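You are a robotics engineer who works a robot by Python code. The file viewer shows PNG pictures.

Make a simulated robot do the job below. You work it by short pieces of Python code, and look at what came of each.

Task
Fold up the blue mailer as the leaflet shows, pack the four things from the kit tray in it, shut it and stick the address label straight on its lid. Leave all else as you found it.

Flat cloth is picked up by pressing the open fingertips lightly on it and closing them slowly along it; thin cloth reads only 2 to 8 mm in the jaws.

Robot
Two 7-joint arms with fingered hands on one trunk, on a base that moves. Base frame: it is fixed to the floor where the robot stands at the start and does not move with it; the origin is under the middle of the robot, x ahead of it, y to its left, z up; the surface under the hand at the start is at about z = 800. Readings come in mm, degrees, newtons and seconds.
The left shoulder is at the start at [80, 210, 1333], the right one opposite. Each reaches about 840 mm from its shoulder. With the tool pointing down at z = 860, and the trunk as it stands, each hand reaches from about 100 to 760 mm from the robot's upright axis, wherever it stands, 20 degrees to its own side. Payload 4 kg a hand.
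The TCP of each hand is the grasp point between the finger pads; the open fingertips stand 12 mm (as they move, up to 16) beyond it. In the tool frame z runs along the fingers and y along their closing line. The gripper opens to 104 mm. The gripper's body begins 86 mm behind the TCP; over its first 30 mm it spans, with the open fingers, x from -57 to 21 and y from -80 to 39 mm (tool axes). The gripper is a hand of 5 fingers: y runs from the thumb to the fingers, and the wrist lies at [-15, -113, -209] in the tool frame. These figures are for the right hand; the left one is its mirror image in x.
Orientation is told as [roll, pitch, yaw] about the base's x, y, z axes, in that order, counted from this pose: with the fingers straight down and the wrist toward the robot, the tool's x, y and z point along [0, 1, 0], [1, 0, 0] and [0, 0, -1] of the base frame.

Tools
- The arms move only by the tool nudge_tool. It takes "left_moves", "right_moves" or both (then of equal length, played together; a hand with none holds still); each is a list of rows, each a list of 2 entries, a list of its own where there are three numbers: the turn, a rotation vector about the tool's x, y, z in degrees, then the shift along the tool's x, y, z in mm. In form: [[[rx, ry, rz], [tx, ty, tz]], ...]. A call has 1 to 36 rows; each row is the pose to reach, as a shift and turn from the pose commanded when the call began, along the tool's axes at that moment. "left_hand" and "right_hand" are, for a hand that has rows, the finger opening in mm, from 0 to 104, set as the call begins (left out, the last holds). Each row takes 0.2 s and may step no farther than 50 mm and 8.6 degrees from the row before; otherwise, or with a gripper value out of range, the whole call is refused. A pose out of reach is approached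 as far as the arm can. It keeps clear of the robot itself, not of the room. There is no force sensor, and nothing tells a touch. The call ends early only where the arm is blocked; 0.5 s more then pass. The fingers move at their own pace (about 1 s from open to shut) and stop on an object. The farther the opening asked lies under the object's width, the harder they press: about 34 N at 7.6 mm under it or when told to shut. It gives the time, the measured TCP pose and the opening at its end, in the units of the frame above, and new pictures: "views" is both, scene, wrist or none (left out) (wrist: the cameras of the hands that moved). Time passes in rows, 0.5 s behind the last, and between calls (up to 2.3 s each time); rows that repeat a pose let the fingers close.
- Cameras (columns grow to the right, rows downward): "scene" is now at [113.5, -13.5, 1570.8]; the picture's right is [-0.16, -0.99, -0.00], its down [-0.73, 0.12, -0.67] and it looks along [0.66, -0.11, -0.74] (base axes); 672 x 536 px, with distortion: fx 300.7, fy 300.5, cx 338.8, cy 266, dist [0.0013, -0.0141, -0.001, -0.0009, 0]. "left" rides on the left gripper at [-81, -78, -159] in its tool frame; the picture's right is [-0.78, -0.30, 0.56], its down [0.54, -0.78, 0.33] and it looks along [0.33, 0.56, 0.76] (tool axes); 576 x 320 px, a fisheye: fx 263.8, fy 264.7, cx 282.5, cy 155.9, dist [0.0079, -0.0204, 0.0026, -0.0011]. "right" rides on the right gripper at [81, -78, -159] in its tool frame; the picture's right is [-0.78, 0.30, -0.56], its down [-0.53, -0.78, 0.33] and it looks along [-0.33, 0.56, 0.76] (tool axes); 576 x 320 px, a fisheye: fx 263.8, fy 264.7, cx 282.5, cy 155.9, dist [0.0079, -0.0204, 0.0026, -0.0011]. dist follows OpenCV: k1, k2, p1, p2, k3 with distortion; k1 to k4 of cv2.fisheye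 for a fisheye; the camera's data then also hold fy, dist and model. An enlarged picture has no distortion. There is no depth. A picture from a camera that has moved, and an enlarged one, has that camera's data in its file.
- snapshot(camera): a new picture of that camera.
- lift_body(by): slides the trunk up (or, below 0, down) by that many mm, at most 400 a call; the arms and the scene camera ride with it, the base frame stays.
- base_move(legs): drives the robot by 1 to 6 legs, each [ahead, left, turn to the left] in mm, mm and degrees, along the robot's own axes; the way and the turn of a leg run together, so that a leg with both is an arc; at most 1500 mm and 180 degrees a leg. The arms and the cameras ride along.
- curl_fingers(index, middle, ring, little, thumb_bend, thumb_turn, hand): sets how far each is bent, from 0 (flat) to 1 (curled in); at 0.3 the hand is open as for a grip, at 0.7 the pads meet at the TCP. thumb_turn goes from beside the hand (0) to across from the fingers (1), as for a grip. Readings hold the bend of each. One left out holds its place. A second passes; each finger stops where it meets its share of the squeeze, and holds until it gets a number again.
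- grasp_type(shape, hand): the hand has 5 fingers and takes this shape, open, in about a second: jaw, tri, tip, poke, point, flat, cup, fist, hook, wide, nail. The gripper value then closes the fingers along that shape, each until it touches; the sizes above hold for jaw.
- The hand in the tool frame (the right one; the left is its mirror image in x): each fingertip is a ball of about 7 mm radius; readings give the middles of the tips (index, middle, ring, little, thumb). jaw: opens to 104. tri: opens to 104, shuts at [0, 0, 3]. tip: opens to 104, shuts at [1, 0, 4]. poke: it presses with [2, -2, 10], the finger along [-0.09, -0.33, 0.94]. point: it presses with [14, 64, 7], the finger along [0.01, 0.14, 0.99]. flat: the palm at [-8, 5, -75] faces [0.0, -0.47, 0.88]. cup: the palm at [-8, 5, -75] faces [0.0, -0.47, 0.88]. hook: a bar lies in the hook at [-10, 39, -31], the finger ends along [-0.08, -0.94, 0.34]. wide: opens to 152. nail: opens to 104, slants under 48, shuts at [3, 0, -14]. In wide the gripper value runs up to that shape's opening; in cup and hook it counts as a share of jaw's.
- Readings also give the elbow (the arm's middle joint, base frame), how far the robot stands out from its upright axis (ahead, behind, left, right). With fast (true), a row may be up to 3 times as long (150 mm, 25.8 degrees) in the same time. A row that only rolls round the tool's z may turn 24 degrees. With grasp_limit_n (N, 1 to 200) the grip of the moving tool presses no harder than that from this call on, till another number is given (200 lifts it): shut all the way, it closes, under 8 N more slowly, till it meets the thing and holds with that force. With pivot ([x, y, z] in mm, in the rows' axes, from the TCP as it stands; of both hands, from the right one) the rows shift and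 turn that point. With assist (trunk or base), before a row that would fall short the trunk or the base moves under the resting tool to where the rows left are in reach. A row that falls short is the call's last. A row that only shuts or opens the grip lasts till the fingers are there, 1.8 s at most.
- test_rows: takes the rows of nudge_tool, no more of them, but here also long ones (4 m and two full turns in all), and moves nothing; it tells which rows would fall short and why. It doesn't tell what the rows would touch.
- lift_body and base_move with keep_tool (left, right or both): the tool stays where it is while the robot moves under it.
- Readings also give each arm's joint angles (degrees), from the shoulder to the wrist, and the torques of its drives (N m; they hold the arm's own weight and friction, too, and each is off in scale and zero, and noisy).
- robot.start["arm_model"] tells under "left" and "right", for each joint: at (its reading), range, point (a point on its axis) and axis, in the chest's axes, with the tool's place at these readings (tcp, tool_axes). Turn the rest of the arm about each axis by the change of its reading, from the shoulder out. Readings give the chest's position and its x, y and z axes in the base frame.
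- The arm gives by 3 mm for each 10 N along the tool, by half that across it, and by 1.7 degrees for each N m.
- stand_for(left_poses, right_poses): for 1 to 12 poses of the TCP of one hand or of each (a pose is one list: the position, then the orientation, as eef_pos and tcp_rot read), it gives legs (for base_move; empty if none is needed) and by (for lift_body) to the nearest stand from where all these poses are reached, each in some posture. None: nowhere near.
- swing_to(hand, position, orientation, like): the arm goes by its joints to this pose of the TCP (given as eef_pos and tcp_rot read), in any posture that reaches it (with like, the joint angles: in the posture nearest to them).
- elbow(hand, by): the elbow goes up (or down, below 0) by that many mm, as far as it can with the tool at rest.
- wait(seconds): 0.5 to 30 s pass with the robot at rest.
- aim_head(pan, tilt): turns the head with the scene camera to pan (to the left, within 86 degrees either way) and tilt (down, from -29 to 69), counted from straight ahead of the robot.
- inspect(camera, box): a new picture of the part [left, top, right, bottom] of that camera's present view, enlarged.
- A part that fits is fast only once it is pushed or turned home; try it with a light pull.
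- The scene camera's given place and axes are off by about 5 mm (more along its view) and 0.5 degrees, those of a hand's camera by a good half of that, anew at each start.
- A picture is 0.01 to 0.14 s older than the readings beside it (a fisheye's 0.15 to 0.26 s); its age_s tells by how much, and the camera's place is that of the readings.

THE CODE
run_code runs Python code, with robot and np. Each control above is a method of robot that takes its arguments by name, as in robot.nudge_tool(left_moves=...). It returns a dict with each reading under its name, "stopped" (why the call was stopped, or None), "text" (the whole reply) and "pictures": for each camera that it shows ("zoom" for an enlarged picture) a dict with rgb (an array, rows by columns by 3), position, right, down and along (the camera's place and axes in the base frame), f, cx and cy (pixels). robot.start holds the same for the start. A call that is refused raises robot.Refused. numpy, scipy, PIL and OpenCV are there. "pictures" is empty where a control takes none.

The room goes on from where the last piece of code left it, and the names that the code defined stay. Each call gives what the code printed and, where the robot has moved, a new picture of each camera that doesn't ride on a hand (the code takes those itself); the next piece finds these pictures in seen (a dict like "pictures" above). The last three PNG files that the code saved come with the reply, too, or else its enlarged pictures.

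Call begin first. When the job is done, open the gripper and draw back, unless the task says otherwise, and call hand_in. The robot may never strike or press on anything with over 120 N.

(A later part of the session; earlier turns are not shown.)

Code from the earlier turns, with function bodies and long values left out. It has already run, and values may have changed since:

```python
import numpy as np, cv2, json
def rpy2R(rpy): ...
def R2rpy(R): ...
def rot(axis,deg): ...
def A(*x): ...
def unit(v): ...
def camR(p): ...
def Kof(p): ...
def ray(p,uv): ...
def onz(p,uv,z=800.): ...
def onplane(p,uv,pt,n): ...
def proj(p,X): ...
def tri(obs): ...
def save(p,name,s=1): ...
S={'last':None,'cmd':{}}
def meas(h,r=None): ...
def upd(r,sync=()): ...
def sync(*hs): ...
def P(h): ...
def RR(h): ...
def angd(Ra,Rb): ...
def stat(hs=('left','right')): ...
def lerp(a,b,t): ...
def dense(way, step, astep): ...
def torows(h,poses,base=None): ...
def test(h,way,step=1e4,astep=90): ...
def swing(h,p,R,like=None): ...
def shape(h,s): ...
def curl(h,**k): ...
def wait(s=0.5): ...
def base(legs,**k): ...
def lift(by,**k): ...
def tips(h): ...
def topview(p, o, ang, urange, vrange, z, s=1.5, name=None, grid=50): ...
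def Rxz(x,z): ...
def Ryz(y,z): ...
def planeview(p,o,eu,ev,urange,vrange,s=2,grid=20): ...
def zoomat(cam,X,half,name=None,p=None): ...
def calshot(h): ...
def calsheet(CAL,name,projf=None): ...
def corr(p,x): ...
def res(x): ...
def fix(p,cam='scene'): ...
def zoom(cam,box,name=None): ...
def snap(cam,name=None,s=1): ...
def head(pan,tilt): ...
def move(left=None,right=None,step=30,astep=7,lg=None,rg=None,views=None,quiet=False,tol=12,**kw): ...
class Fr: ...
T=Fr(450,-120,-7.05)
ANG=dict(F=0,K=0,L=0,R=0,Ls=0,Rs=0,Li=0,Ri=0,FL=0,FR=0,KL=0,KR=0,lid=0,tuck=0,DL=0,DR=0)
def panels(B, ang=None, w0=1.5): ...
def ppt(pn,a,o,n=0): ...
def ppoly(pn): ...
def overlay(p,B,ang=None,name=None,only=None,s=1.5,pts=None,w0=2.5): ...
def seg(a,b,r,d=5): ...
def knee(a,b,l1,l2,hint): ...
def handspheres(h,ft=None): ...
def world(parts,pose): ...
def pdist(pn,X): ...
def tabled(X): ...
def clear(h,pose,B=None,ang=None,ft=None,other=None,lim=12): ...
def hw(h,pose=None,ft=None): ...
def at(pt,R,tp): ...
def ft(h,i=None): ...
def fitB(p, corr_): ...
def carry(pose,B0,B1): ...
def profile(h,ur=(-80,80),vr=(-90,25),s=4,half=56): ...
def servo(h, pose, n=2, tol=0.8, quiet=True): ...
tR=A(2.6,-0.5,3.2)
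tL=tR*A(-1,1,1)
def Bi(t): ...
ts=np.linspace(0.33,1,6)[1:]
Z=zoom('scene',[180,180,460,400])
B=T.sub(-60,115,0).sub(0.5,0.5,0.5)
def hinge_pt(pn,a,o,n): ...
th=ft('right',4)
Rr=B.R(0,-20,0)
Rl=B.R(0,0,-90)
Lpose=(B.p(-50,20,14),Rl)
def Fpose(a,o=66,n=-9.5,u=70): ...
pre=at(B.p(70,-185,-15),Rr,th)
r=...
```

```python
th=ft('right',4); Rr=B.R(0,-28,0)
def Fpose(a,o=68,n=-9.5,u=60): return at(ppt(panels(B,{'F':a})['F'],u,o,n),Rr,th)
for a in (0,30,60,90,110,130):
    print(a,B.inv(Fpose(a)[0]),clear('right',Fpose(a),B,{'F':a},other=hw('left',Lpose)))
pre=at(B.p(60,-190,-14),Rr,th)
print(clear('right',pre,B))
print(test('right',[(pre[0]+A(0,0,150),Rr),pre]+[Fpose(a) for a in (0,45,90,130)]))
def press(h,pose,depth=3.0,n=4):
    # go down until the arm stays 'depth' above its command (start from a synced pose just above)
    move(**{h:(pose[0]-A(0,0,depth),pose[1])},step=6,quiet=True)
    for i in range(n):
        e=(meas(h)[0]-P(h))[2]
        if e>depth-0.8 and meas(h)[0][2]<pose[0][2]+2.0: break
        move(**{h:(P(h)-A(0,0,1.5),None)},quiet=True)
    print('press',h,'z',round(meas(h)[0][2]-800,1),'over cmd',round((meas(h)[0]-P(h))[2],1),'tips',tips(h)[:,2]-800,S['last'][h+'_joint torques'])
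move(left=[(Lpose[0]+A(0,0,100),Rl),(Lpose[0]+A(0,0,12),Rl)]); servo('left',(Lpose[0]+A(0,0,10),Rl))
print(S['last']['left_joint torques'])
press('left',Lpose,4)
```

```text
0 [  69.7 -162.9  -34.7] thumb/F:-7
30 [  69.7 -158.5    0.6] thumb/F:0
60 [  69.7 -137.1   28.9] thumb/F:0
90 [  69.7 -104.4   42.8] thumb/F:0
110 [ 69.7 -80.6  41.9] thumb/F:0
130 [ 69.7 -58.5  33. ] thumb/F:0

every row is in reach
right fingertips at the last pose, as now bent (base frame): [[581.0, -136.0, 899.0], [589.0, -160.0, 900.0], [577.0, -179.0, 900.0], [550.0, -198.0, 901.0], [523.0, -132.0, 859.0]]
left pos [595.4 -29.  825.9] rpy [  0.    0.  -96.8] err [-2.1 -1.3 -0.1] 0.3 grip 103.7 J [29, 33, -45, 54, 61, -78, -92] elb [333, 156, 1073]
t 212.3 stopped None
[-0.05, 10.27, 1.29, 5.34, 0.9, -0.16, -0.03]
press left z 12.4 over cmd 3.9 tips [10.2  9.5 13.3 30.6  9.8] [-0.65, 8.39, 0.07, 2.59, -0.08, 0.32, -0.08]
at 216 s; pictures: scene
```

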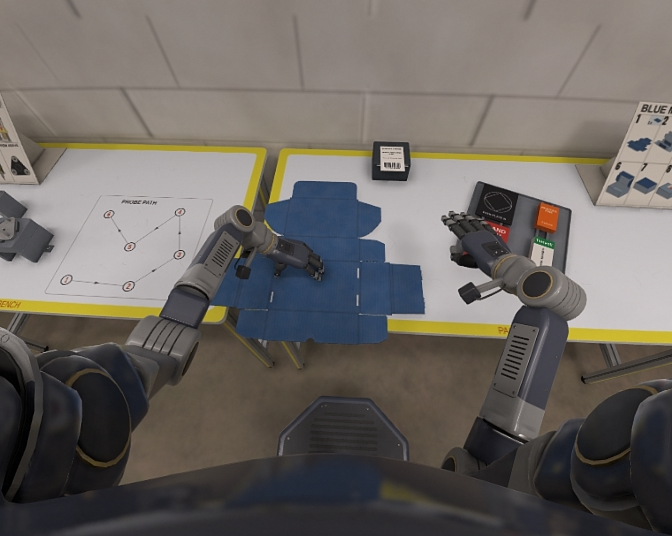

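```python
move(right=[(pre[0]+A(0,0,170),Rr),pre]); servo('right',pre)
move(right=[at(B.p(60,-150,-14),Rr,th)]+[Fpose(a) for a in (0,15,30,45)],step=10)
Z=zoomat('scene',B.p(0,0,40),100); overlay(Z,B,{'F':45},'a.png',only=['base','F','FL','FR'])
r=move(right=[Fpose(a) for a in (60,75,90)],step=10); print(r['right_joint torques'],r['right_fingertips'][4])
Z=zoomat('scene',B.p(0,0,40),100); overlay(Z,B,{'F':90},'b.png',only=['base','F','FL','FR']);
snap('right','c.png',1.5);
```

```text
right pos [ 362.3 -124.   760.2] rpy [  0.  -28.2  -6.9] err [ 1.9 -3.   0.9] 0.4 grip 54.6 J [9, -24, -57, 62, -111, -54, 121] elb [16, -314, 1066]
t 221.7 stopped None
right pos [ 414.4 -125.4  816.3] rpy [ -0.1 -28.   -6.4] err [-0.9  1.9  0.2] 0.1 grip 84.6 J [12, -26, -54, 77, -105, -44, 104] elb [9, -301, 1072]
t 226.0 stopped None
right pos [ 458.  -131.4  842.8] rpy [ -0.2 -27.9  -6.3] err [-2.3  1.1  0. ] 0.3 grip 88.8 J [20, -25, -57, 81, -98, -39, 93] elb [20, -284, 1067]
t 227.7 stopped None
[1.44, 1.36, -1.3, 8.41, -1.37, 0.09, 0.19] [5.0, -4.2, 1.0]
at 230 s; pictures: scene, a.png, b.png, c.png
```

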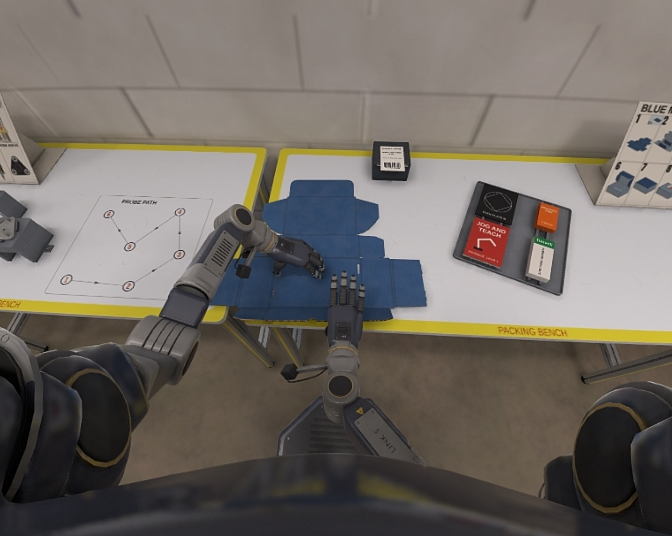

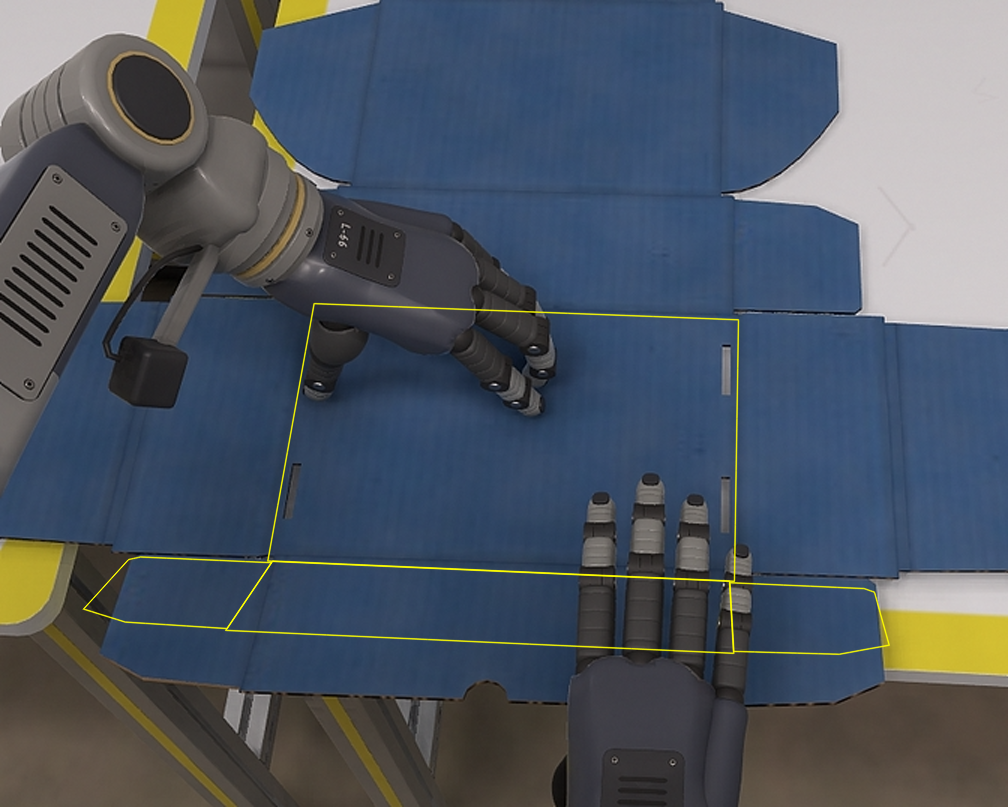

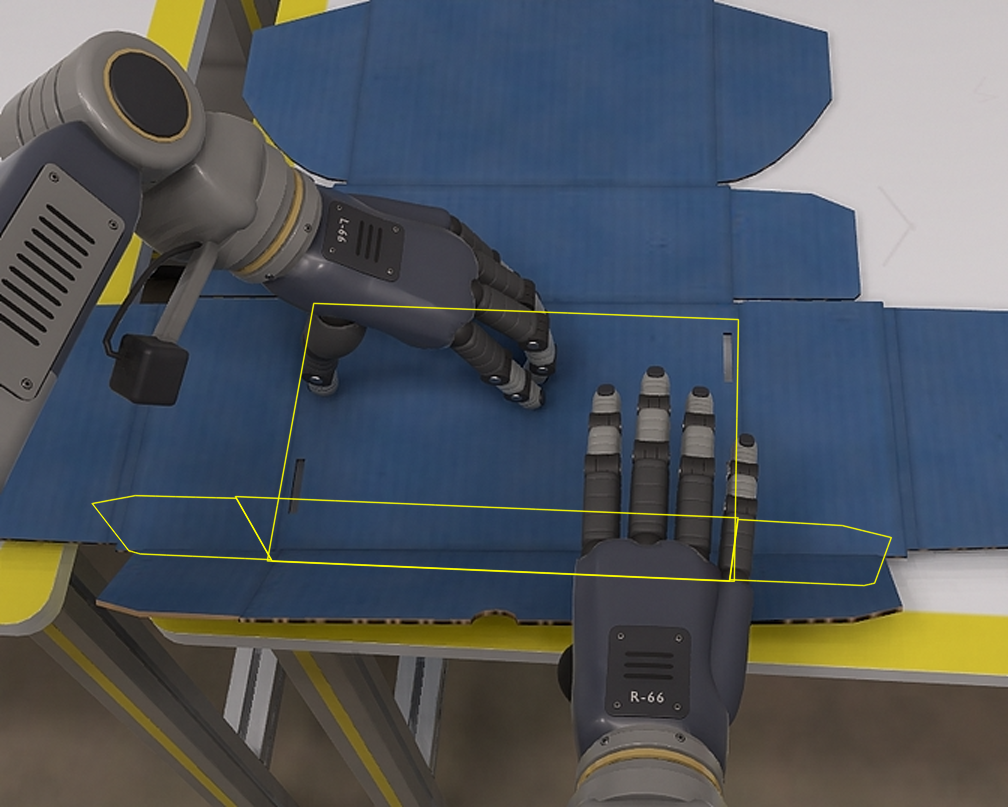

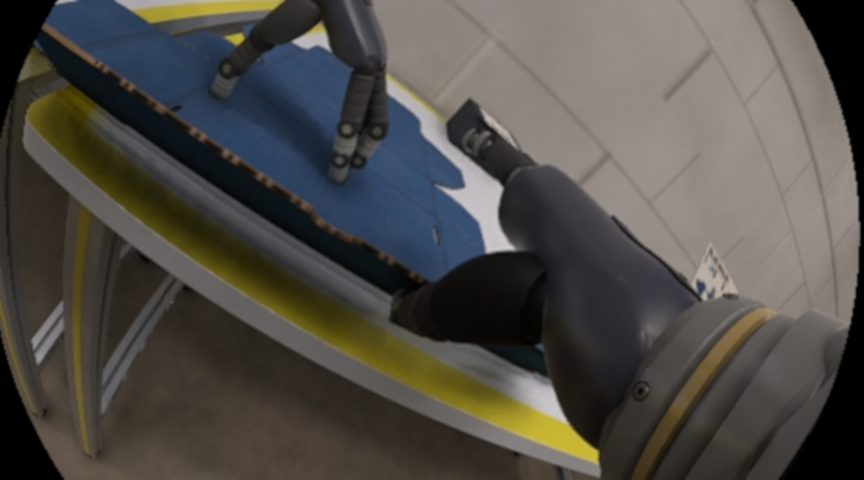

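```python
LOG=[]
_upd=upd
def upd(r,sync=()):
    if 'left_eef_pos' in r: LOG.append({k:v for k,v in r.items() if k not in('pictures','text')})
    return _upd(r,sync)
r=wait(0.5); print(r['text'])
Lp=snap('left','c.png',1.5); Zh=Z; Rh=snap('right')
move(right=[at(B.p(60,-125,45),Rr,th),at(B.p(60,-190,30),Rr,th)],step=10); r=wait(1); print(r['right_joint torques'],r['left_joint torques'],ft('right',4),r['right_bend'])
Z=zoomat('scene',B.p(0,0,40),100); overlay(Z,B,{'F':30},'a.png',only=['base','F','FL','FR']);
snap('right','b.png',1.5);
```

```text
clock: 232.6
left_eef_pos: [599.8, -27.0, 815.8]
left_tcp_rot: [0.5, -1.0, -96.2]
left_grip_width: 94.7
left_shape: jaw
left_bend: [0.3, 0.3, 0.3, 0.31, 0.37, 0.97]
left_fingertips: [[-5.9, 58.0, 3.0], [10.7, 58.9, 4.6], [28.0, 59.8, 0.1], [43.6, 56.5, -17.8], [-1.4, -55.6, 1.9]]
left_joint angles: [28.2, 33.3, -43.8, 50.1, 62.1, -75.6, -94.5]
left_joint torques: [-0.22, 5.8, -1.0, 1.13, -0.95, -0.65, -0.09]
left_elbow: [335.5, 153.0, 1075.3]
right_eef_pos: [459.5, -131.4, 841.5]
right_tcp_rot: [-0.2, -28.0, -6.3]
right_grip_width: 88.3
right_shape: fingers
right_bend: [0.0, 0.0, 0.0, 0.0, 0.83, 0.83]
right_fingertips: [[12.2, 96.9, -25.8], [-10.2, 106.3, -19.0], [-32.0, 96.6, -23.6], [-53.5, 75.8, -37.2], [5.2, -3.0, 1.2]]
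right_joint angles: [20.5, -24.5, -57.1, 81.2, -97.9, -38.7, 93.0]
right_joint torques: [0.76, 0.01, -1.71, 7.84, -1.25, -0.02, 0.17]
right_elbow: [21.8, -282.0, 1065.9]
trunk travel left (down, up): [-709.0, 131.0]
robot x, y, heading: [96.3, -115.8, -7.0]
stands out: [553.0, 270.0, 358.0, 293.0]
chest position: [95.7, -113.1, 1333.2]
chest axes: [[0.993, -0.118, -0.0005], [0.118, 0.993, -0.0002], [0.0006, 0.0001, 1.0]]
head pan, tilt: [2.9, 60.0]
right pos [ 360.1 -119.8  800.8] rpy [ -0.1 -28.1  -6.2] err [-0.3  1.2 -2.5] 0.3 grip 80.2 J [6, -30, -52, 73, -111, -51, 113] elb [-11, -311, 1080]
t 237.1 stopped None
[-0.04, -3.39, -1.57, 5.06, -0.8, -0.57, 0.04] [-0.45, 7.34, -0.45, 2.63, -0.36, -0.34, -0.04] [ 5.3  4.8 -1. ] [0.0, 0.0, 0.0, 0.0, 0.83, 0.82]
at 238 s; pictures: scene, c.png, a.png, b.png
```

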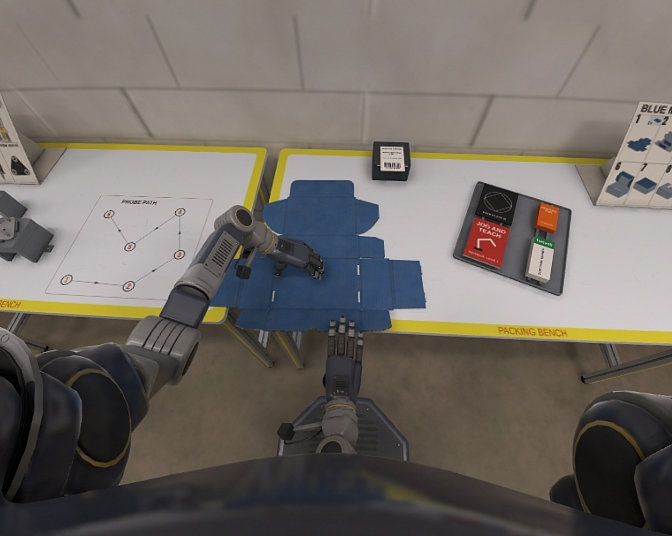

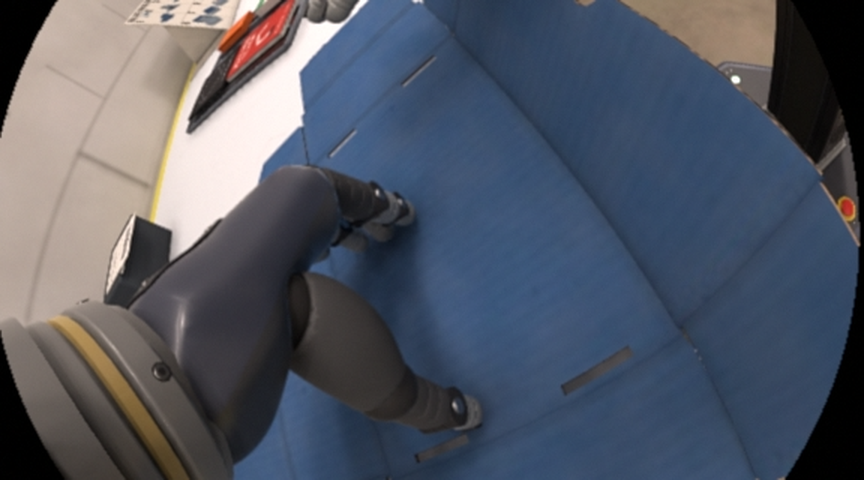

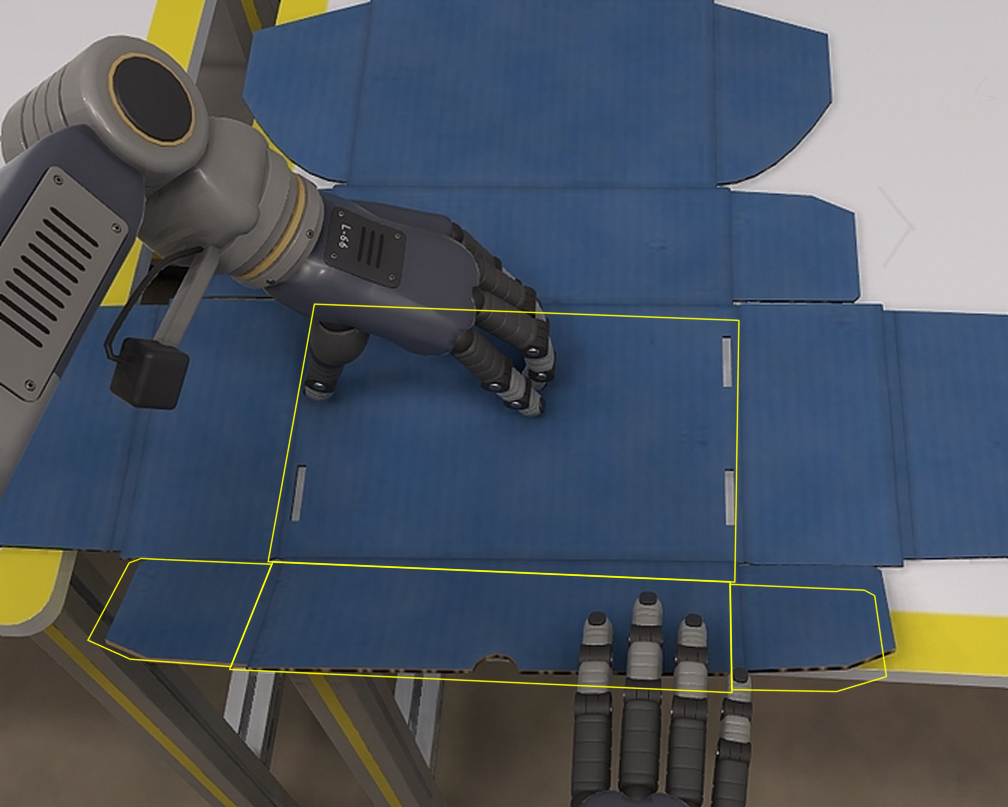

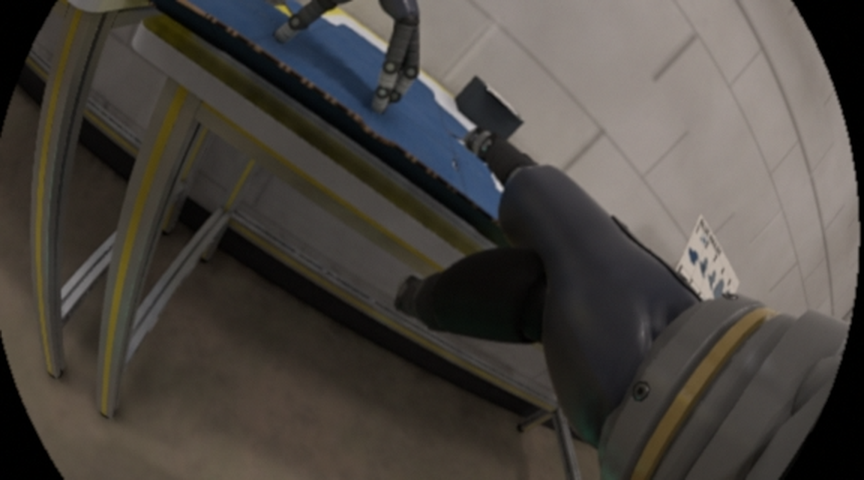

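```python
lib5=r'''
SLOTS=[(-117,42.5),(-117,-42.5),(117,42.5),(117,-42.5)]
def slotfit(Z,B,win=22,verbose=True):
    s=3; src=[];dst=[]
    for su,sv in SLOTS:
        im=topview(Z,B.o,B.h,(su-win,su+win),(sv-win-14,sv+win+14),801.5,s,grid=0).astype(float)
        m=((im[...,0]>0.78*im[...,2])&(im.mean(2)>75)).astype(np.uint8)
        n,lab,st,ce=cv2.connectedComponentsWithStats(m)
        for i in range(1,n):
            w,h=st[i,2]/s,st[i,3]/s
            if 27<h<38 and 1.5<w<12 and st[i,4]/s/s>50:
                src.append((su,sv)); dst.append((su-win+ce[i,0]/s,sv+win+14-ce[i,1]/s)); break
    src=np.array(src,float); dst=np.array(dst)
    if len(src)<2: print('slots found',len(src),dst); return B
    a=src-src.mean(0); b=dst-dst.mean(0); th=np.arctan2((a[:,0]*b[:,1]-a[:,1]*b[:,0]).sum(),(a*b).sum())
    Rm=np.array([[np.cos(th),-np.sin(th)],[np.sin(th),np.cos(th)]]); t=dst.mean(0)-Rm@src.mean(0)
    Bn=B.sub(t[0],t[1],np.degrees(th))
    if verbose: print('slots',len(src),'res',np.abs(src@Rm.T+t-dst).max().round(1),'shift',t,round(np.degrees(th),2),Bn)
    return Bn
def edgeang(Z,B,ang,name,uv,a,o,n=0,rng=(-30,200)):
    best=[]
    for t in np.arange(rng[0],rng[1],0.5):
        d=dict(ang); d[name]=t; best.append((np.linalg.norm(proj(Z,ppt(panels(B,d)[name],a,o,n))[0]-uv),t))
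    return min(best)
'''
open('lib5.py','w').write(lib5); exec(lib5)
B=slotfit(Z,B)
move(right=[(P('right')+B.d(0,-20,0),None),(P('right')+B.d(0,-20,90),None)],quiet=True)
shape('right','point')
move(left=(P('left')+A(0,0,30),None),quiet=True); shape('left','jaw'); sync()
Z=zoomat('scene',B.p(0,0,40),100); B=slotfit(Z,B); overlay(Z,B,{'F':30},'a.png',only=['base','F','FL','FR'])
Rl=B.R(0,0,-90); Lpose=(B.p(-15,-8,13),Rl)
tp=ft('right',0); print(ft('right')); Rr=B.R(0,-58,0)
def Fpose(a,o=68,n=-8.5,u=25): return at(ppt(panels(B,{'F':a})['F'],u,o,n),Rr,tp)
for a in (30,45,60,90,110,120):
    print(a,clear('right',Fpose(a),B,{'F':a},other=hw('left',Lpose)),'|',clear('left',Lpose,B,{'F':a}))
pre=at(B.p(25,-185,22),Rr,tp); print(clear('right',pre,B,{'F':30}))
print(test('right',[pre]+[Fpose(a) for a in (30,45,90,120)]))
```

```text
slots 3 res 0.5 shift [1.7 6.6] 1.97 Fr(T u=-57.8 v=122.1 h=2.47)
slots 3 res 0.4 shift [0.  0.1] 0.02 Fr(T u=-57.8 v=122.2 h=2.49)
[[ 13.7  62.6  -0.9]
 [ -9.4  -7.5 -57.2]
 [-24.6  -9.3 -63.1]
 [-37.6 -10.  -67.1]
 [ 18.4  30.5 -27.2]]
30 index/F:-3 | middle/base:-2 index/base:0 thumb/base:0 middle/table:2 ring/base:3 index/table:3 thumb/table:3
45 index/F:-0 | middle/base:-2 index/base:0 thumb/base:0 middle/table:2 ring/base:3 index/table:3 thumb/table:3
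60 index/F:0 | middle/base:-2 index/base:0 thumb/base:0 middle/table:2 ring/base:3 index/table:3 thumb/table:3
90 index/F:0 | middle/base:-2 index/base:0 thumb/base:0 middle/table:2 ring/base:3 index/table:3 thumb/table:3
110 index/F:-0 | middle/base:-2 index/base:0 thumb/base:0 middle/table:2 ring/base:3 index/table:3 thumb/table:3
120 index/F:-0 index/o_index:18 | middle/base:-2 index/base:0 thumb/base:0 middle/table:2 ring/base:3 index/table:3 thumb/table:3

every row is in reach
right fingertips at the last pose, as now bent (base frame): [[522.0, -98.0, 864.0], [435.0, -114.0, 835.0], [427.0, -129.0, 835.0], [422.0, -141.0, 837.0], [482.0, -91.0, 851.0]]
at 243 s; pictures: scene, a.png
```

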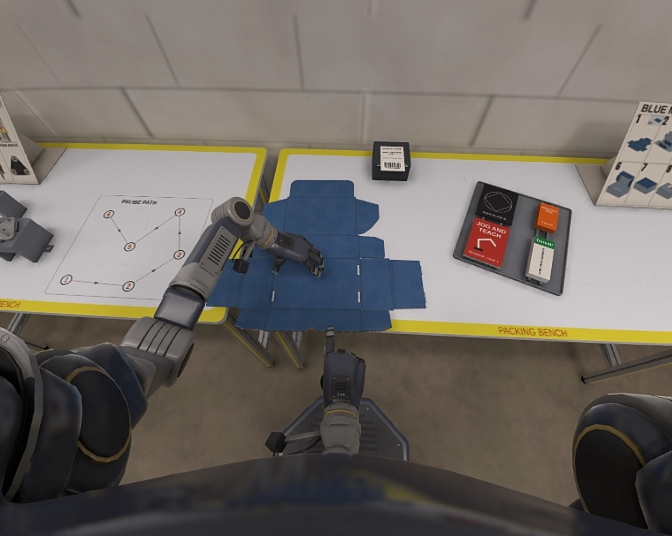

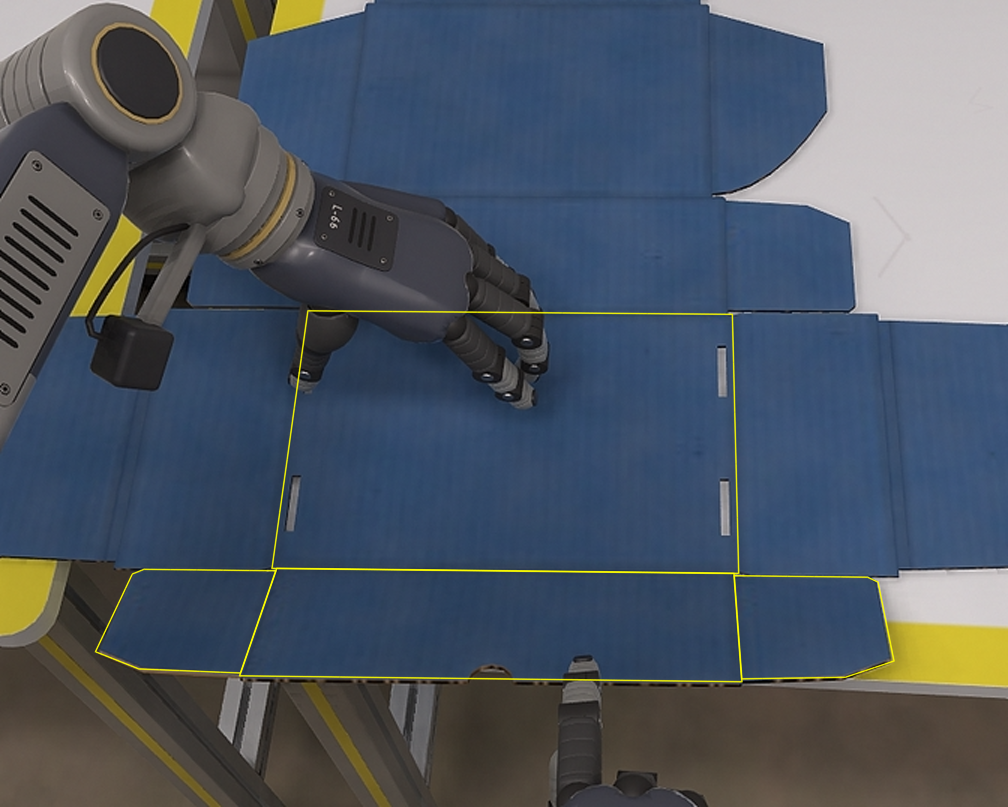

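```python
move(left=(Lpose[0]+A(0,0,10),Rl),quiet=True); servo('left',(Lpose[0]+A(0,0,10),Rl))
press('left',Lpose,8)
move(right=[(pre[0]+B.d(0,-20,80),Rr),pre]); servo('right',pre)
r=move(right=[at(B.p(25,-148,22),Rr,tp)]+[Fpose(a) for a in (30,45,60,75,90,100)],step=10); print(r['right_joint torques'],ft('right',0),r['left_joint torques'],B.inv(tips('left')))
Z=zoomat('scene',B.p(0,0,40),100); Bn=slotfit(Z,B); overlay(Z,Bn,{'F':100},'a.png',only=['base','F','FL','FR'])
r=move(right=[Fpose(a) for a in (85,70,55)],step=10); print(r['right_joint torques'],ft('right',0))
wait(1)
Z=zoomat('scene',B.p(0,0,40),100); Bn=slotfit(Z,B); overlay(Z,Bn,{'F':75},'b.png',only=['base','F','FL','FR']);
```

```text
press left z 12.5 over cmd 7.5 tips [10.8 10.3 14.  32.  10.5] [-0.79, 5.62, -1.04, 1.61, -0.9, 0.59, -0.04]
right pos [356.  -97.9 770. ] rpy [  0.5 -58.   -5. ] err [-2.6  1.   1.6] 0.3 grip 0.2 J [74, -23, -106, 1, -154, -99, 157] elb [115, -222, 1056]
t 248.4 stopped None
NOTE: ['right hand out of reach, approached as far as the arm can: row 1 (row 1: joint 4 at its end (1 is at the shoulder); short by 4.0 mm and 0.0 degrees)']
right pos [ 464.6 -106.5  818. ] rpy [  0.  -58.3  -4.6] err [-2.1  1.   1.6] 0.3 grip 0.2 J [59, -13, -111, 37, -131, -76, 142] elb [108, -285, 1040]
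t 254.7 stopped None
[0.36, -3.39, 0.31, 4.88, -0.36, -1.0, 0.03] [14.4 68.  -2. ] [-0.7, 4.97, -1.05, 0.45, -1.18, 0.23, -0.11] [[ 42.9 -12.2   9.9]
 [ 45.7   5.3   8.9]
 [ 44.6  21.6  13.1]
 [ 40.8  37.1  31.1]
 [-72.2  -6.6   9.9]]
slots found 1 [[117.4  43.5]]
right pos [ 418.5 -102.8  796. ] rpy [  0.  -58.   -4.7] err [ 1.1  0.8 -2.8] 0.1 grip 0.2 J [57, -15, -111, 28, -131, -84, 145] elb [100, -276, 1043]
t 258.4 stopped None
[0.06, -5.52, -0.66, 4.04, -0.7, -1.24, 0.08] [13.1 62.7  0. ]
slots 3 res 0.4 shift [0.5 1.1] 0.09 Fr(T u=-57.4 v=123.4 h=2.58)
at 261 s; pictures: scene, a.png, b.png
```

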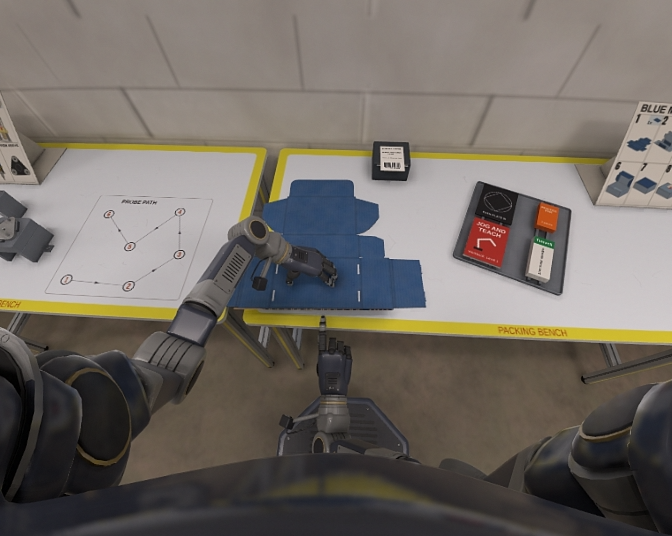

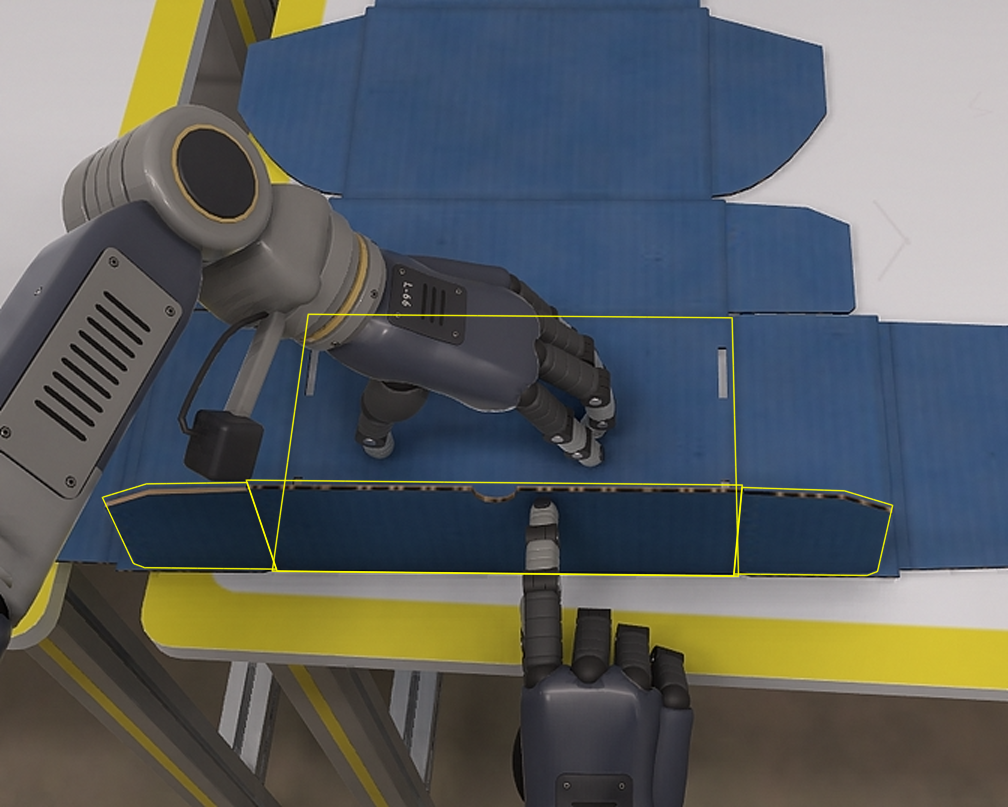

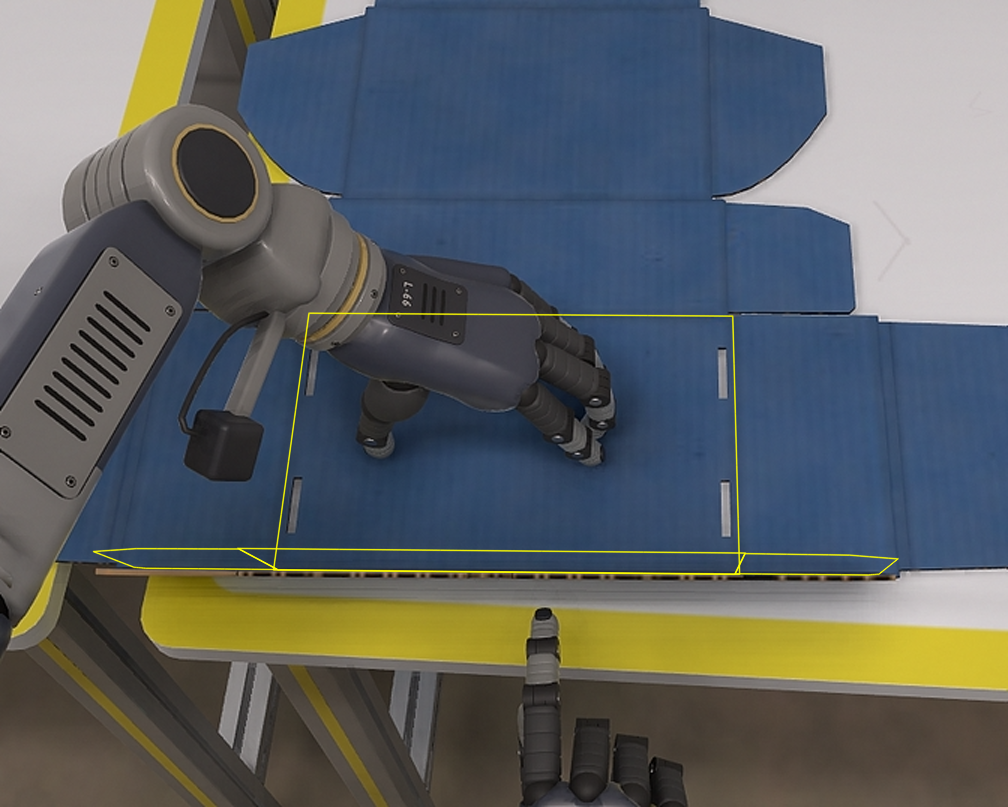

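```python
B=Bn
move(left=(P('left')+A(0,0,22),None),quiet=True); shape('left','jaw'); sync('left')
Lpose=(B.p(-15,18,13),B.R(0,0,-90))
move(left=(Lpose[0]+A(0,0,10),Lpose[1]),quiet=True); servo('left',(Lpose[0]+A(0,0,10),Lpose[1])); press('left',Lpose,8)
sync('right')
def Fpose(a,o=68,n=-8.5,u=25): return at(ppt(panels(B,{'F':a})['F'],u,o,n),B.R(0,np.interp(a,[55,90,135],[-58,-50,-25]),0),tp)
for a in (90,110,120,132):
    print(a,clear('right',Fpose(a),B,{'F':a},other=hw('left')),'|',clear('left',Lpose,B,{'F':a}))
r=move(right=[Fpose(a) for a in (66,80,95,110,120,131)],step=10); print(r['right_joint torques'],ft('right',0))
Z=zoomat('scene',B.p(0,0,40),100); overlay(Z,B,{'F':130},'a.png',only=['base','F','FL','FR'])
r=move(right=[Fpose(a) for a in (120,105,90,75)],step=10); wait(1)
Z=zoomat('scene',B.p(0,0,40),100); Bn=slotfit(Z,B); overlay(Z,Bn,{'F':90},'b.png',only=['base','F','FL','FR']);
```

```text
STOPPED: None ['left']
left pos [598.6 -65.9 815.1] rpy [  0.5  -1.4 -94.5] err [ 0.  -1.2 13.1] 1.5 grip 103.7 J [24, 33, -44, 50, 63, -71, -90] elb [342, 143, 1073]
t 268.2 stopped None
Traceback (most recent call last):
  File "code34", line 5, in <module>
    move(left=(Lpose[0]+A(0,0,10),Lpose[1]),quiet=True); servo('left',(Lpose[0]+A(0,0,10),Lpose[1])); press('left',Lpose,8)
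                                                                                                      ~~~~~^^^^^^^^^^^^^^^^
  File "code29", line 15, in press
    move(**{h:(P(h)-A(0,0,1.5),None)},quiet=True)
    ~~~~^^^^^^^^^^^^^^^^^^^^^^^^^^^^^^^^^^^^^^^^^
RuntimeError: move fell short
at 268 s; pictures: scene
```

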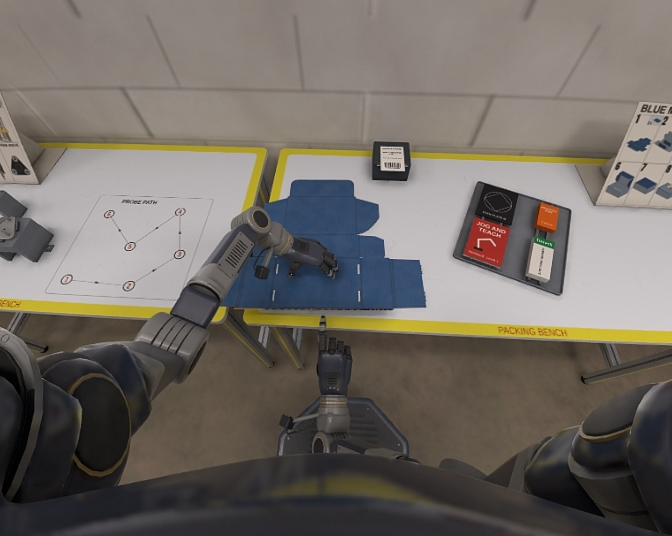

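```python
S['cmd']['left']=(Lpose[0]-A(0,0,11),Lpose[1])
move(left=(Lpose[0]-A(0,0,7),Lpose[1])); print(S['last']['left_joint torques'],tips('left')[:,2])
def press(h,pose,depth=3.0):
    move(**{h:(pose[0]-A(0,0,depth),pose[1])},step=6,quiet=True,tol=20)
    print('press',h,'z',round(meas(h)[0][2]-800,1),'over cmd',round((meas(h)[0]-P(h))[2],1),'tips',tips(h)[:,2]-800,S['last'][h+'_joint torques'])
sync('right')
def Fpose(a,o=68,n=-8.5,u=25): return at(ppt(panels(B,{'F':a})['F'],u,o,n),B.R(0,np.interp(a,[55,90,135],[-58,-50,-25]),0),tp)
for a in (90,110,120,132):
    print(a,clear('right',Fpose(a),B,{'F':a},other=hw('left')),'|',clear('left',Lpose,B,{'F':a}))
r=move(right=[Fpose(a) for a in (66,80,95,110,120,131)],step=10); print(r['right_joint torques'],ft('right',0))
Z=zoomat('scene',B.p(0,0,40),100); overlay(Z,B,{'F':130},'a.png',only=['base','F','FL','FR'])
r=move(right=[Fpose(a) for a in (120,105,90,75)],step=10); wait(1)
Z=zoomat('scene',B.p(0,0,40),100); Bn=slotfit(Z,B); overlay(Z,Bn,{'F':90},'b.png',only=['base','F','FL','FR']);
```

```text
left pos [598.6 -65.6 815.5] rpy [  0.3  -1.3 -94.4] err [ 0.  -0.9  9.5] 1.3 grip 98.1 J [24, 33, -44, 50, 62, -71, -90] elb [342, 144, 1075]
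t 268.8 stopped None
[-1.13, 7.64, -0.56, 1.87, -0.52, 0.67, -0.06] [813.8 813.2 816.9 834.8 813.1]
90 index/F:-1 | middle/base:-1 index/base:0 thumb/base:1 middle/table:2 ring/base:3 index/table:3 thumb/table:4
110 index/F:-1 | middle/base:-1 index/base:0 thumb/base:1 middle/table:2 ring/base:3 index/table:3 thumb/table:4
120 index/F:-1 | middle/base:-1 index/base:0 thumb/base:1 middle/table:2 ring/base:3 index/table:3 thumb/table:4
132 index/F:-1 | middle/base:-1 index/base:0 thumb/base:1 middle/table:2 ring/base:3 index/table:3 thumb/table:4
right pos [ 476.5 -107.6  832. ] rpy [  0.  -27.7  -4.5] err [-3.2  1.6  3. ] 0.5 grip 96.1 J [26, 13, -111, 76, -56, -72, 103] elb [201, -385, 1042]
t 272.1 stopped None
[0.76, 2.96, 1.69, 4.95, -0.89, 0.09, 0.01] [13.  61.8 -0.3]
right pos [ 431.5 -104.7  816.1] rpy [ -0.2 -53.3  -4.5] err [-3.   1.   1.9] 0.3 grip 96.1 J [33, -9, -100, 46, -113, -78, 133] elb [104, -318, 1036]
t 276.5 stopped None
slots 2 res 0.0 shift [0.2 0.6] 0.11 Fr(T u=-57.2 v=124.0 h=2.68)
at 279 s; pictures: scene, a.png, b.png
```

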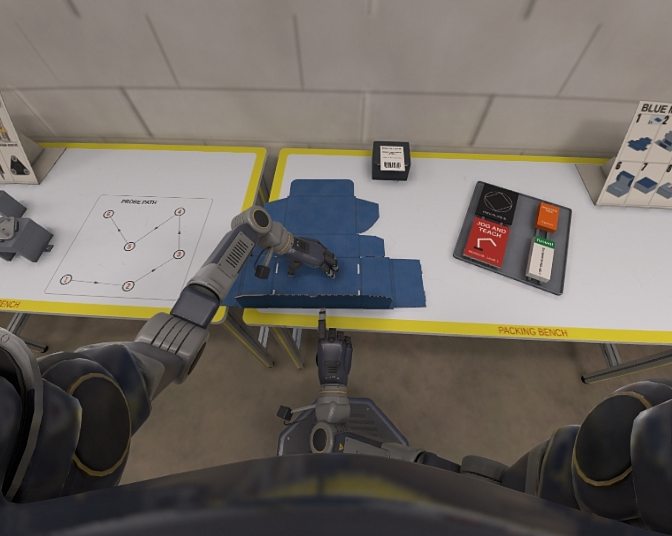

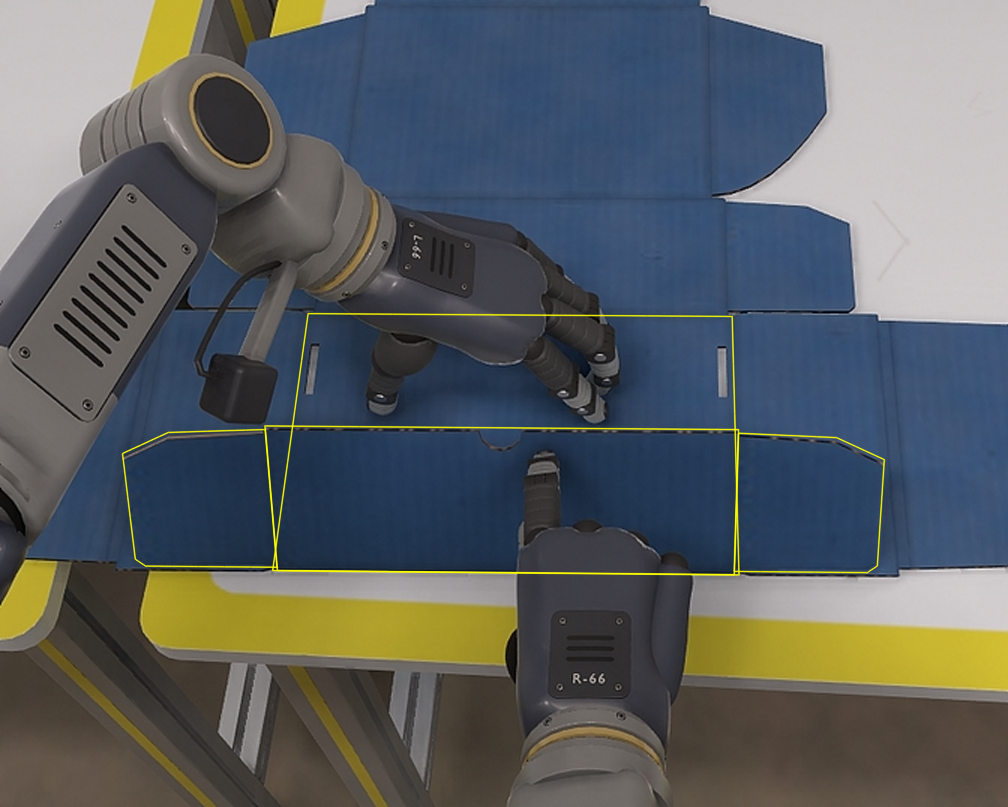

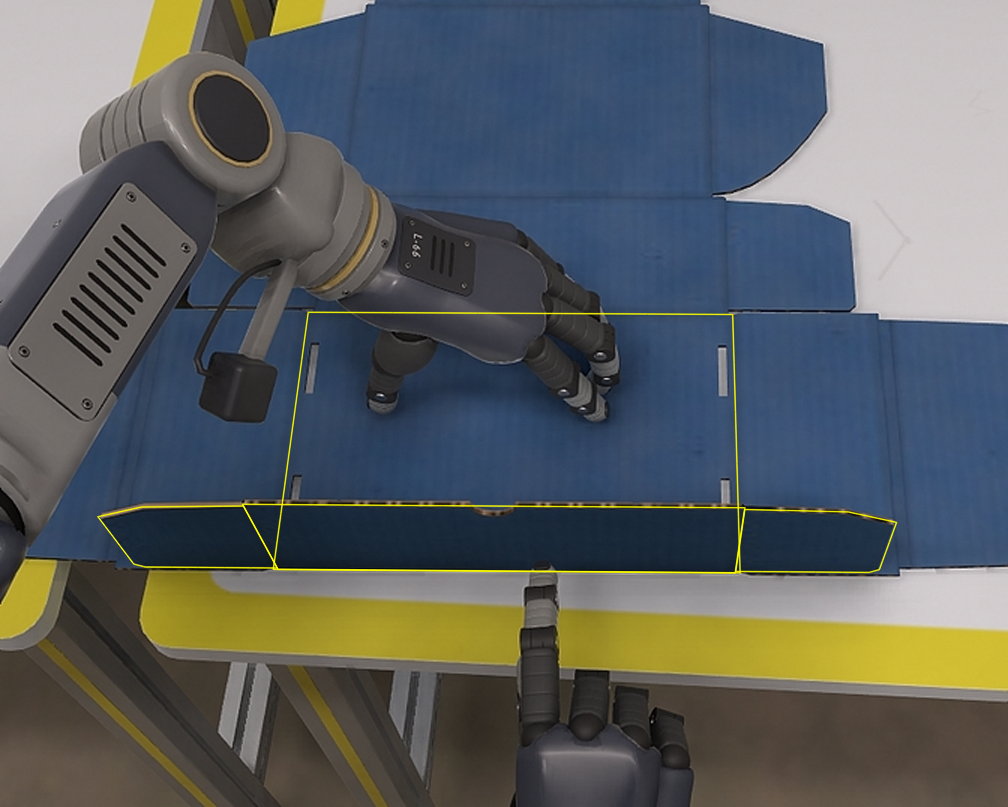

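```python
B=Bn; ANG['F']=90.5
move(left=(P('left')+A(0,0,130),None),right=[(P('right')+B.d(0,-15,60),None),(B.p(250,-100,200),B.R(0,-20,20))])
sync()
B0=B; q0=T.inv(B0.o); h0=B0.h-T.h
def Bi(t,u1=-50,v1=72,h1=90): return T.sub(q0[0]+(u1-q0[0])*t,q0[1]+(v1-q0[1])*t,h0+(h1-h0)*t)
def pinchF(b,w=58,u=8): return (b.p(u,-80,w),b.R(0,0,0))
print(test('left',[pinchF(B,150),pinchF(B)]+[pinchF(Bi(t)) for t in np.linspace(0,1,10)[1:]]))
```

```text
left pos [596.4 -68.4 937.8] rpy [ -0.1   0.3 -94.5] err [-2.2 -3.7  1.8] 0.3 grip 97.0 J [28, 36, -45, 73, 60, -87, -71] elb [349, 158, 1083]
right pos [ 458.5 -320.1 1003.9] rpy [  0.1 -20.2  15.3] err [-2.8  0.   3.9] 0.4 grip 96.1 J [-71, -50, 46, 128, 11, -34, 26] elb [37, -541, 1152]
t 285.4 stopped None
left hand would fall short: row 11, 12 (row 11: the arm would meet the other arm; short by 3.0 mm and 3.0 degrees; the last pose is in reach with the trunk moved by -50.0 mm; with assist the robot looks for a place from which the rows are in reach)
left fingertips at the last pose, as now bent (base frame): [[540.0, -99.0, 855.0], [523.0, -97.0, 854.0], [507.0, -94.0, 858.0], [491.0, -96.0, 876.0], [520.0, -216.0, 857.0]]
at 286 s; pictures: scene
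```

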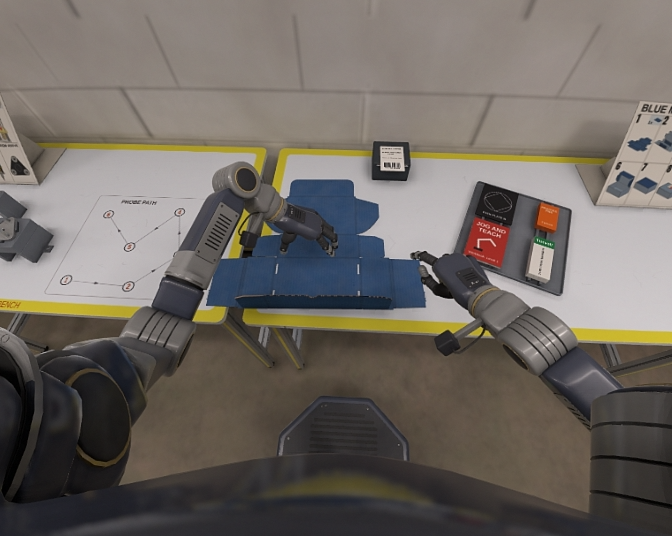

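```python
move(right=(T.p(400,30,260),T.R(0,-10,20)))
shape('right','jaw')
print(test('left',[pinchF(B,150),pinchF(B)]+[pinchF(Bi(t)) for t in np.linspace(0,1,10)[1:]]))
move(left=[(B.p(0,-20,170),B.R(0,0,-45)),pinchF(B,150)],lg=50); servo('left',pinchF(B,130))
move(left=pinchF(B),step=15); servo('left',pinchF(B),quiet=False)
r=move(left=[None]*4,lg=0,grasp_limit_n=25); print(ft('left'),r['left_bend'])
Z=zoomat('scene',B.p(0,0,40),100); overlay(Z,B,None,'a.png',only=['base','F','FL','FR']); snap('left','b.png',1.5);
```

```text
right pos [ 431.1 -517.6 1059.6] rpy [-0.1 -9.8 12.9] err [ 0.4  3.1 -0.4] 0.2 grip 96.1 J [-65, -61, 86, 116, 80, -56, -24] elb [-7, -548, 1190]
t 290.6 stopped None
every row is in reach
left fingertips at the last pose, as now bent (base frame): [[540.0, -99.0, 855.0], [523.0, -97.0, 854.0], [507.0, -94.0, 858.0], [491.0, -96.0, 876.0], [520.0, -216.0, 857.0]]
left pos [500.8 -75.8 951.7] rpy [-0.3 -0.4 -4.3] err [1.1 4.6 1.7] 0.5 grip 49.4 J [27, -8, -52, 115, -22, -76, 25] elb [145, 86, 1039]
t 296.5 stopped None
left pos [497.5 -80.3 856.2] rpy [ 0.1 -0.2 -4.3] err [-2.2  0.1 -1.8] 0.2 grip 49.4 J [29, -15, -47, 100, -26, -55, 25] elb [110, 66, 1049]
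t 300.7 stopped None
servo err [-0.4  0.1  0. ]
left pos [499.4 -80.4 857.9] rpy [-0.1 -0.2 -4.5] err [ 0.1 -0.1 -0.1] 0.3 grip 0.0 J [29, -15, -47, 100, -25, -55, 24] elb [112, 64, 1047]
t 304.5 stopped None
[[ -7.    5.8   3.9]
 [ 10.    4.6   4.1]
 [ 27.9   4.3   0.4]
 [ 42.8   2.4 -12.3]
 [ -1.2  -7.5   3.1]] [0.7, 0.71, 0.71, 0.72, 0.71, 1.0]
at 307 s; pictures: scene, a.png, b.png
```

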